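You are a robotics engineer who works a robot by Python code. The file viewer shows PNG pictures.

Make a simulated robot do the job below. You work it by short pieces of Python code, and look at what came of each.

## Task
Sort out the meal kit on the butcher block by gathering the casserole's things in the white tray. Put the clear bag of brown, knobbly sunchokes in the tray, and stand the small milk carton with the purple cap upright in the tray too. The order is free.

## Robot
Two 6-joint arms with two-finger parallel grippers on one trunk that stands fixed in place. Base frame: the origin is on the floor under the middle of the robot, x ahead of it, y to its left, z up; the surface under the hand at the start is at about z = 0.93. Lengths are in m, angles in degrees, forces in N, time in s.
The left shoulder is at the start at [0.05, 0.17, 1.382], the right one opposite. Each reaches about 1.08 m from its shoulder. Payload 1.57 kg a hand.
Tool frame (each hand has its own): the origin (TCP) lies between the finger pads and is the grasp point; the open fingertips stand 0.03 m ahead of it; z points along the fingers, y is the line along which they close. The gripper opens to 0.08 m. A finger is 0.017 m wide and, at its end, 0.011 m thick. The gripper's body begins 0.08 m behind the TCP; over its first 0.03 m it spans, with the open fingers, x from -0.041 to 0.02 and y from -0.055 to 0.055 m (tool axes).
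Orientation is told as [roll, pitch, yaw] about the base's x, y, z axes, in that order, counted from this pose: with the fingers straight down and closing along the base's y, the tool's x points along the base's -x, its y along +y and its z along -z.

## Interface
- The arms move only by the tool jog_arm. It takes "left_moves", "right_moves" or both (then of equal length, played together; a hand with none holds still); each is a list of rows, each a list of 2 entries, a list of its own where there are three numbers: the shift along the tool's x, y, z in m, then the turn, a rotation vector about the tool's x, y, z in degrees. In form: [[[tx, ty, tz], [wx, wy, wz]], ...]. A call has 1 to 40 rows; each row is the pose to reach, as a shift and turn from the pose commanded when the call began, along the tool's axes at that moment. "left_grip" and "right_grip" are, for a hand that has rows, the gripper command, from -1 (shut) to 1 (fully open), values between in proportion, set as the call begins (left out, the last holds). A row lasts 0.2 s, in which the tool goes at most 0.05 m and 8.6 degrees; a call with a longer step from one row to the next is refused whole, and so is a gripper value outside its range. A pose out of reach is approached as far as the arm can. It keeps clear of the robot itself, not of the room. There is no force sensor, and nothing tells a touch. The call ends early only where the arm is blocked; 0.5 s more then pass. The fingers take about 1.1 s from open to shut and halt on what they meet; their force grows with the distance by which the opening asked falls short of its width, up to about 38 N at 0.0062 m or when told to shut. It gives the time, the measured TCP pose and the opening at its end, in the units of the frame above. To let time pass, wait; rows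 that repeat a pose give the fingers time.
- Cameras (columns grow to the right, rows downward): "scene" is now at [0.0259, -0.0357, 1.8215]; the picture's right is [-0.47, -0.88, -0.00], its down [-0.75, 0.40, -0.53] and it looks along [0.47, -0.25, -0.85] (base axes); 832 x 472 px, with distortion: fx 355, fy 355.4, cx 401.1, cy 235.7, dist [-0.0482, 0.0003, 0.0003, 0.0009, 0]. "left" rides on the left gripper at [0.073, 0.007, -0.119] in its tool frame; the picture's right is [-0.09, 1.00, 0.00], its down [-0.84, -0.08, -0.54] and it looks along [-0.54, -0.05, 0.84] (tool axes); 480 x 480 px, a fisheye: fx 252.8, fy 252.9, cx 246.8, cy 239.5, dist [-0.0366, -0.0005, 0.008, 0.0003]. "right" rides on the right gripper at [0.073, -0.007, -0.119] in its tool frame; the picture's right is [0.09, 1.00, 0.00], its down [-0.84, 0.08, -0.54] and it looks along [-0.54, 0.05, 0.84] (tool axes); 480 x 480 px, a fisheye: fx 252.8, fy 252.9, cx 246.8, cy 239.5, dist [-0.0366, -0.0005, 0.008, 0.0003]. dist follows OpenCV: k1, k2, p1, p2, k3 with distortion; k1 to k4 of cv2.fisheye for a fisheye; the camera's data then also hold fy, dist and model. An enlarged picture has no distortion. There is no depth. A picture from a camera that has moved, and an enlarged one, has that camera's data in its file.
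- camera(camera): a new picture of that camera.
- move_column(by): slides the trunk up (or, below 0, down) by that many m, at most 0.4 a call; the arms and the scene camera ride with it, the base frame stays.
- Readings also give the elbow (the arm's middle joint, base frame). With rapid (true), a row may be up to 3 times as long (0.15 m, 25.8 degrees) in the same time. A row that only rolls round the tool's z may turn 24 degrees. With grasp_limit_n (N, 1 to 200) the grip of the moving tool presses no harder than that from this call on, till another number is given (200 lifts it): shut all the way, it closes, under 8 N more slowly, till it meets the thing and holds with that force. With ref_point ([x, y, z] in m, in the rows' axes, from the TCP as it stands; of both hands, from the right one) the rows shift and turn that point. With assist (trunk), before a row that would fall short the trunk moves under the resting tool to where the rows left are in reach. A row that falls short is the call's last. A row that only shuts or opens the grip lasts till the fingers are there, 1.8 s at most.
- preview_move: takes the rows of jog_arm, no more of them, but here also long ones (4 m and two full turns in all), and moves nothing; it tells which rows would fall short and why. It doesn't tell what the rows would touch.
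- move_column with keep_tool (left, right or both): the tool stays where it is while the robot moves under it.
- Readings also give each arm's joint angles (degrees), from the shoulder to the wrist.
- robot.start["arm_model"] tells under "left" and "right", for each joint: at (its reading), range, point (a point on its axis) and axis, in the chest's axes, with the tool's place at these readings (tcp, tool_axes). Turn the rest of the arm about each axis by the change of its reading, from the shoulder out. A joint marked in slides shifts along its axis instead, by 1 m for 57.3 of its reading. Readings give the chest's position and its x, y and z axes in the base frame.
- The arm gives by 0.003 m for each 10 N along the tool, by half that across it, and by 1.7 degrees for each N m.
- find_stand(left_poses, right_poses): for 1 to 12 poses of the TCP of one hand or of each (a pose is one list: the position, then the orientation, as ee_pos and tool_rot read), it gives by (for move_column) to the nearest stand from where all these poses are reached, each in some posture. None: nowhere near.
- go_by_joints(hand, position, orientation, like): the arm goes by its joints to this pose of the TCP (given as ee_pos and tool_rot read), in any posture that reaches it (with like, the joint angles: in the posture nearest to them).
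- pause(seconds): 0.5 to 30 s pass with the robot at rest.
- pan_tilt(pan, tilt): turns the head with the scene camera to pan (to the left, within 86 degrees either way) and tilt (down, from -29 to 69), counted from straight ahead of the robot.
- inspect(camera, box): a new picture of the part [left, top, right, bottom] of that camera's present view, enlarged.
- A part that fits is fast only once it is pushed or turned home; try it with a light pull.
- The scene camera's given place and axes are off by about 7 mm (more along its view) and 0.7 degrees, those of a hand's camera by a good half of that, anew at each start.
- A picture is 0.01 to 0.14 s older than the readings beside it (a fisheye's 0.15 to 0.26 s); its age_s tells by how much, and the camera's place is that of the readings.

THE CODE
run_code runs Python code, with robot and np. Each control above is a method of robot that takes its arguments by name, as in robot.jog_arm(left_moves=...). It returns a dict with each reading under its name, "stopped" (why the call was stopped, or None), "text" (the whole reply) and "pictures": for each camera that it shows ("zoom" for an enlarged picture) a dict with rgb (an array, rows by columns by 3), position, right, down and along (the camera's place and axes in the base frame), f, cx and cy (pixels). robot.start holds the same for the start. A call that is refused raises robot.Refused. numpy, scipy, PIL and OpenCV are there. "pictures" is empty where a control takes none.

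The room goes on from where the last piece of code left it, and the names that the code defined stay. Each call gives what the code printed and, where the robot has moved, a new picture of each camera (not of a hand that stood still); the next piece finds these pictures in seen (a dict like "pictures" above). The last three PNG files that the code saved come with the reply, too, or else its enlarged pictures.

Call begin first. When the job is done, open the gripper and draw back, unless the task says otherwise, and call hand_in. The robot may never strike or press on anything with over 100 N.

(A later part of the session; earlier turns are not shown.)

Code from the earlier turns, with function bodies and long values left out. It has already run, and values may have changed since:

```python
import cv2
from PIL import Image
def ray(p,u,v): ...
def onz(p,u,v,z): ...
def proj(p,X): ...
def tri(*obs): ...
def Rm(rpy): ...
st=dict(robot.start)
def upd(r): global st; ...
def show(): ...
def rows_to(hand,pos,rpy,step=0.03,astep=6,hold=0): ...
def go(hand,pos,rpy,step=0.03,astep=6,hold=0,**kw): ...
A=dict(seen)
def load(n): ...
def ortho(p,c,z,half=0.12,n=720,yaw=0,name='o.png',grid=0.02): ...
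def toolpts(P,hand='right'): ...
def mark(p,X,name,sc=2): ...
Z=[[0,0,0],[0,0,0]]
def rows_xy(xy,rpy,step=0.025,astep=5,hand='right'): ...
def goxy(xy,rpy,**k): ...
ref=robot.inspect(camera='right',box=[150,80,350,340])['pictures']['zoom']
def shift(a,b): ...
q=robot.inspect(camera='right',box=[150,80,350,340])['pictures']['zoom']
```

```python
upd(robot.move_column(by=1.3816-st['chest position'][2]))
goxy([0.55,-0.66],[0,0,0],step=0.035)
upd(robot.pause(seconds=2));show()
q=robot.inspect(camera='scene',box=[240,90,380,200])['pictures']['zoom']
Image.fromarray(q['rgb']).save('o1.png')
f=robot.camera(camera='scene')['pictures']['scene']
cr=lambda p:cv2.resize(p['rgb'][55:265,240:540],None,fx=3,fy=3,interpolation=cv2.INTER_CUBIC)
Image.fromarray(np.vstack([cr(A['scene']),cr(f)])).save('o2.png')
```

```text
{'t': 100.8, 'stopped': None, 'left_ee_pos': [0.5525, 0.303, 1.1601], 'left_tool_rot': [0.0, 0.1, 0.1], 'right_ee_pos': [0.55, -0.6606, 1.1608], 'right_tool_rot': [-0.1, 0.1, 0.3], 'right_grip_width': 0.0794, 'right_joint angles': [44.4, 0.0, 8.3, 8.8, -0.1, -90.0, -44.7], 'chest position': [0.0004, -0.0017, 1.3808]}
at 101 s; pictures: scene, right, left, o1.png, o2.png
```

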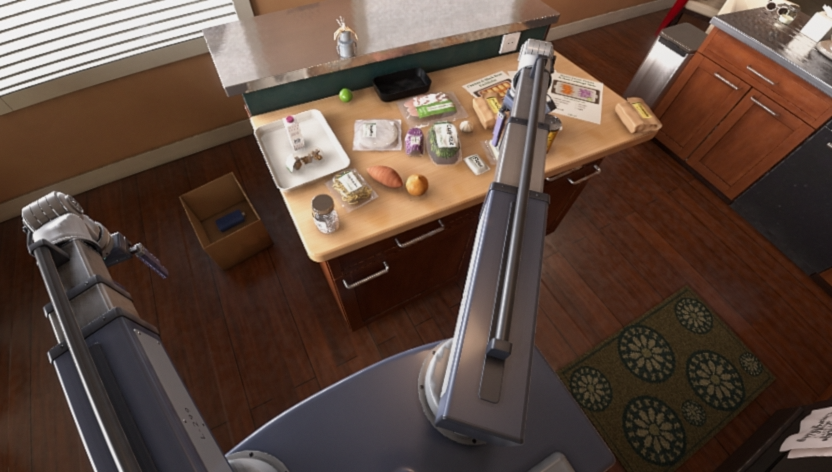

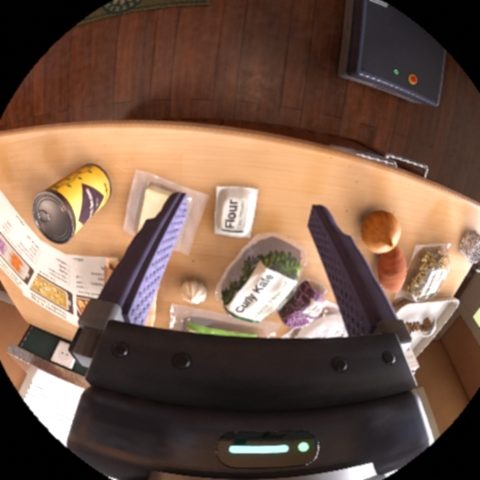

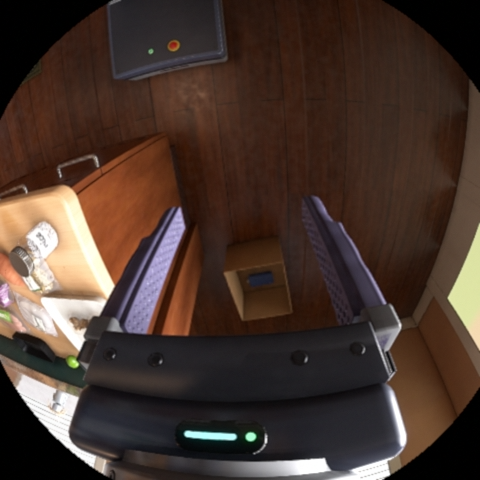

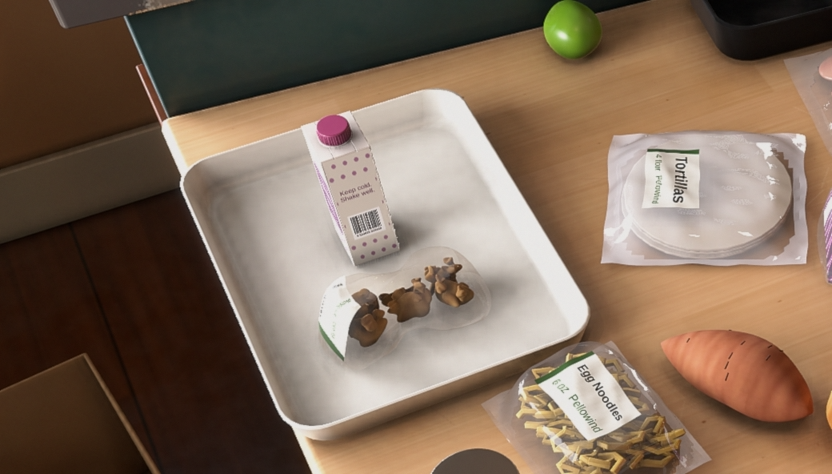

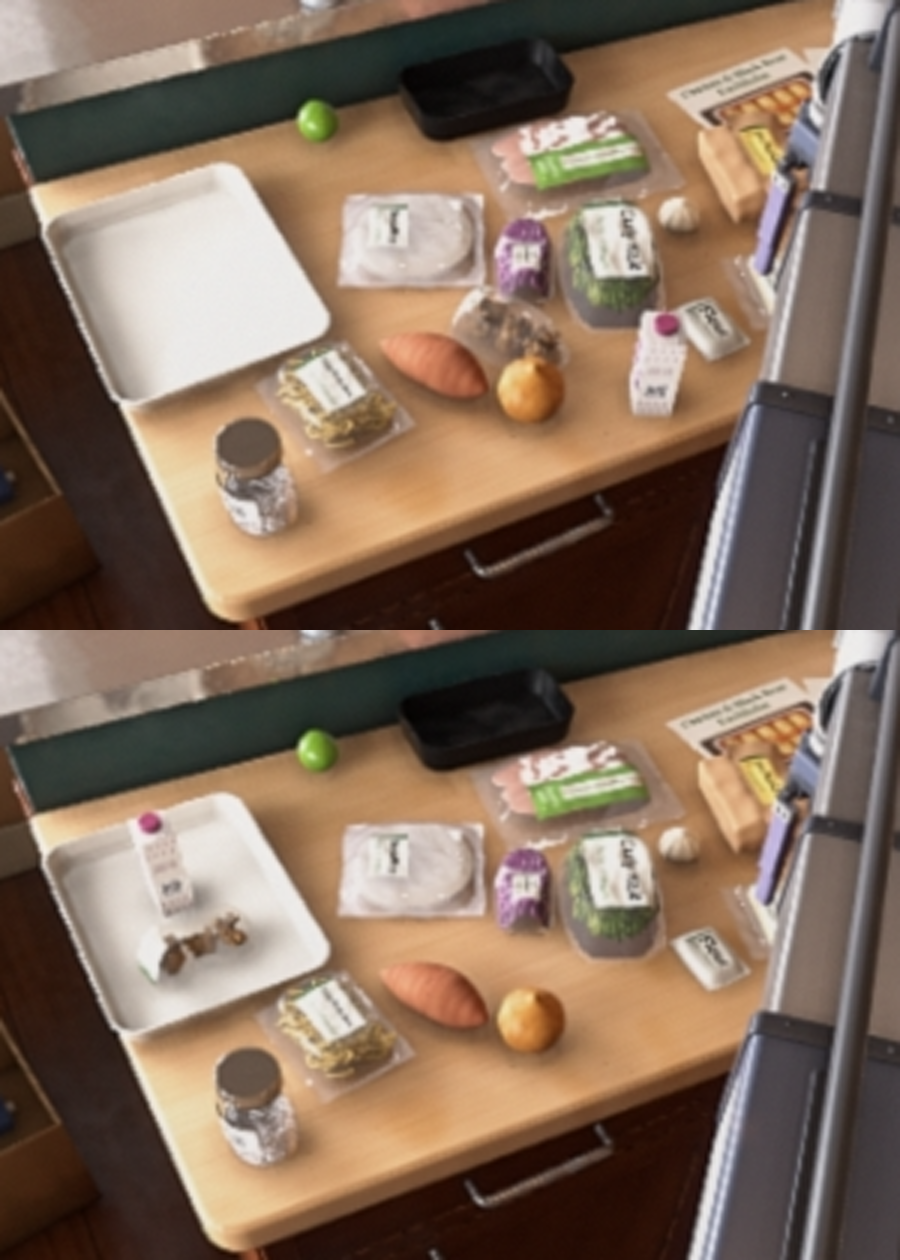

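Request:
hand_in()

```text
Handed in.
```

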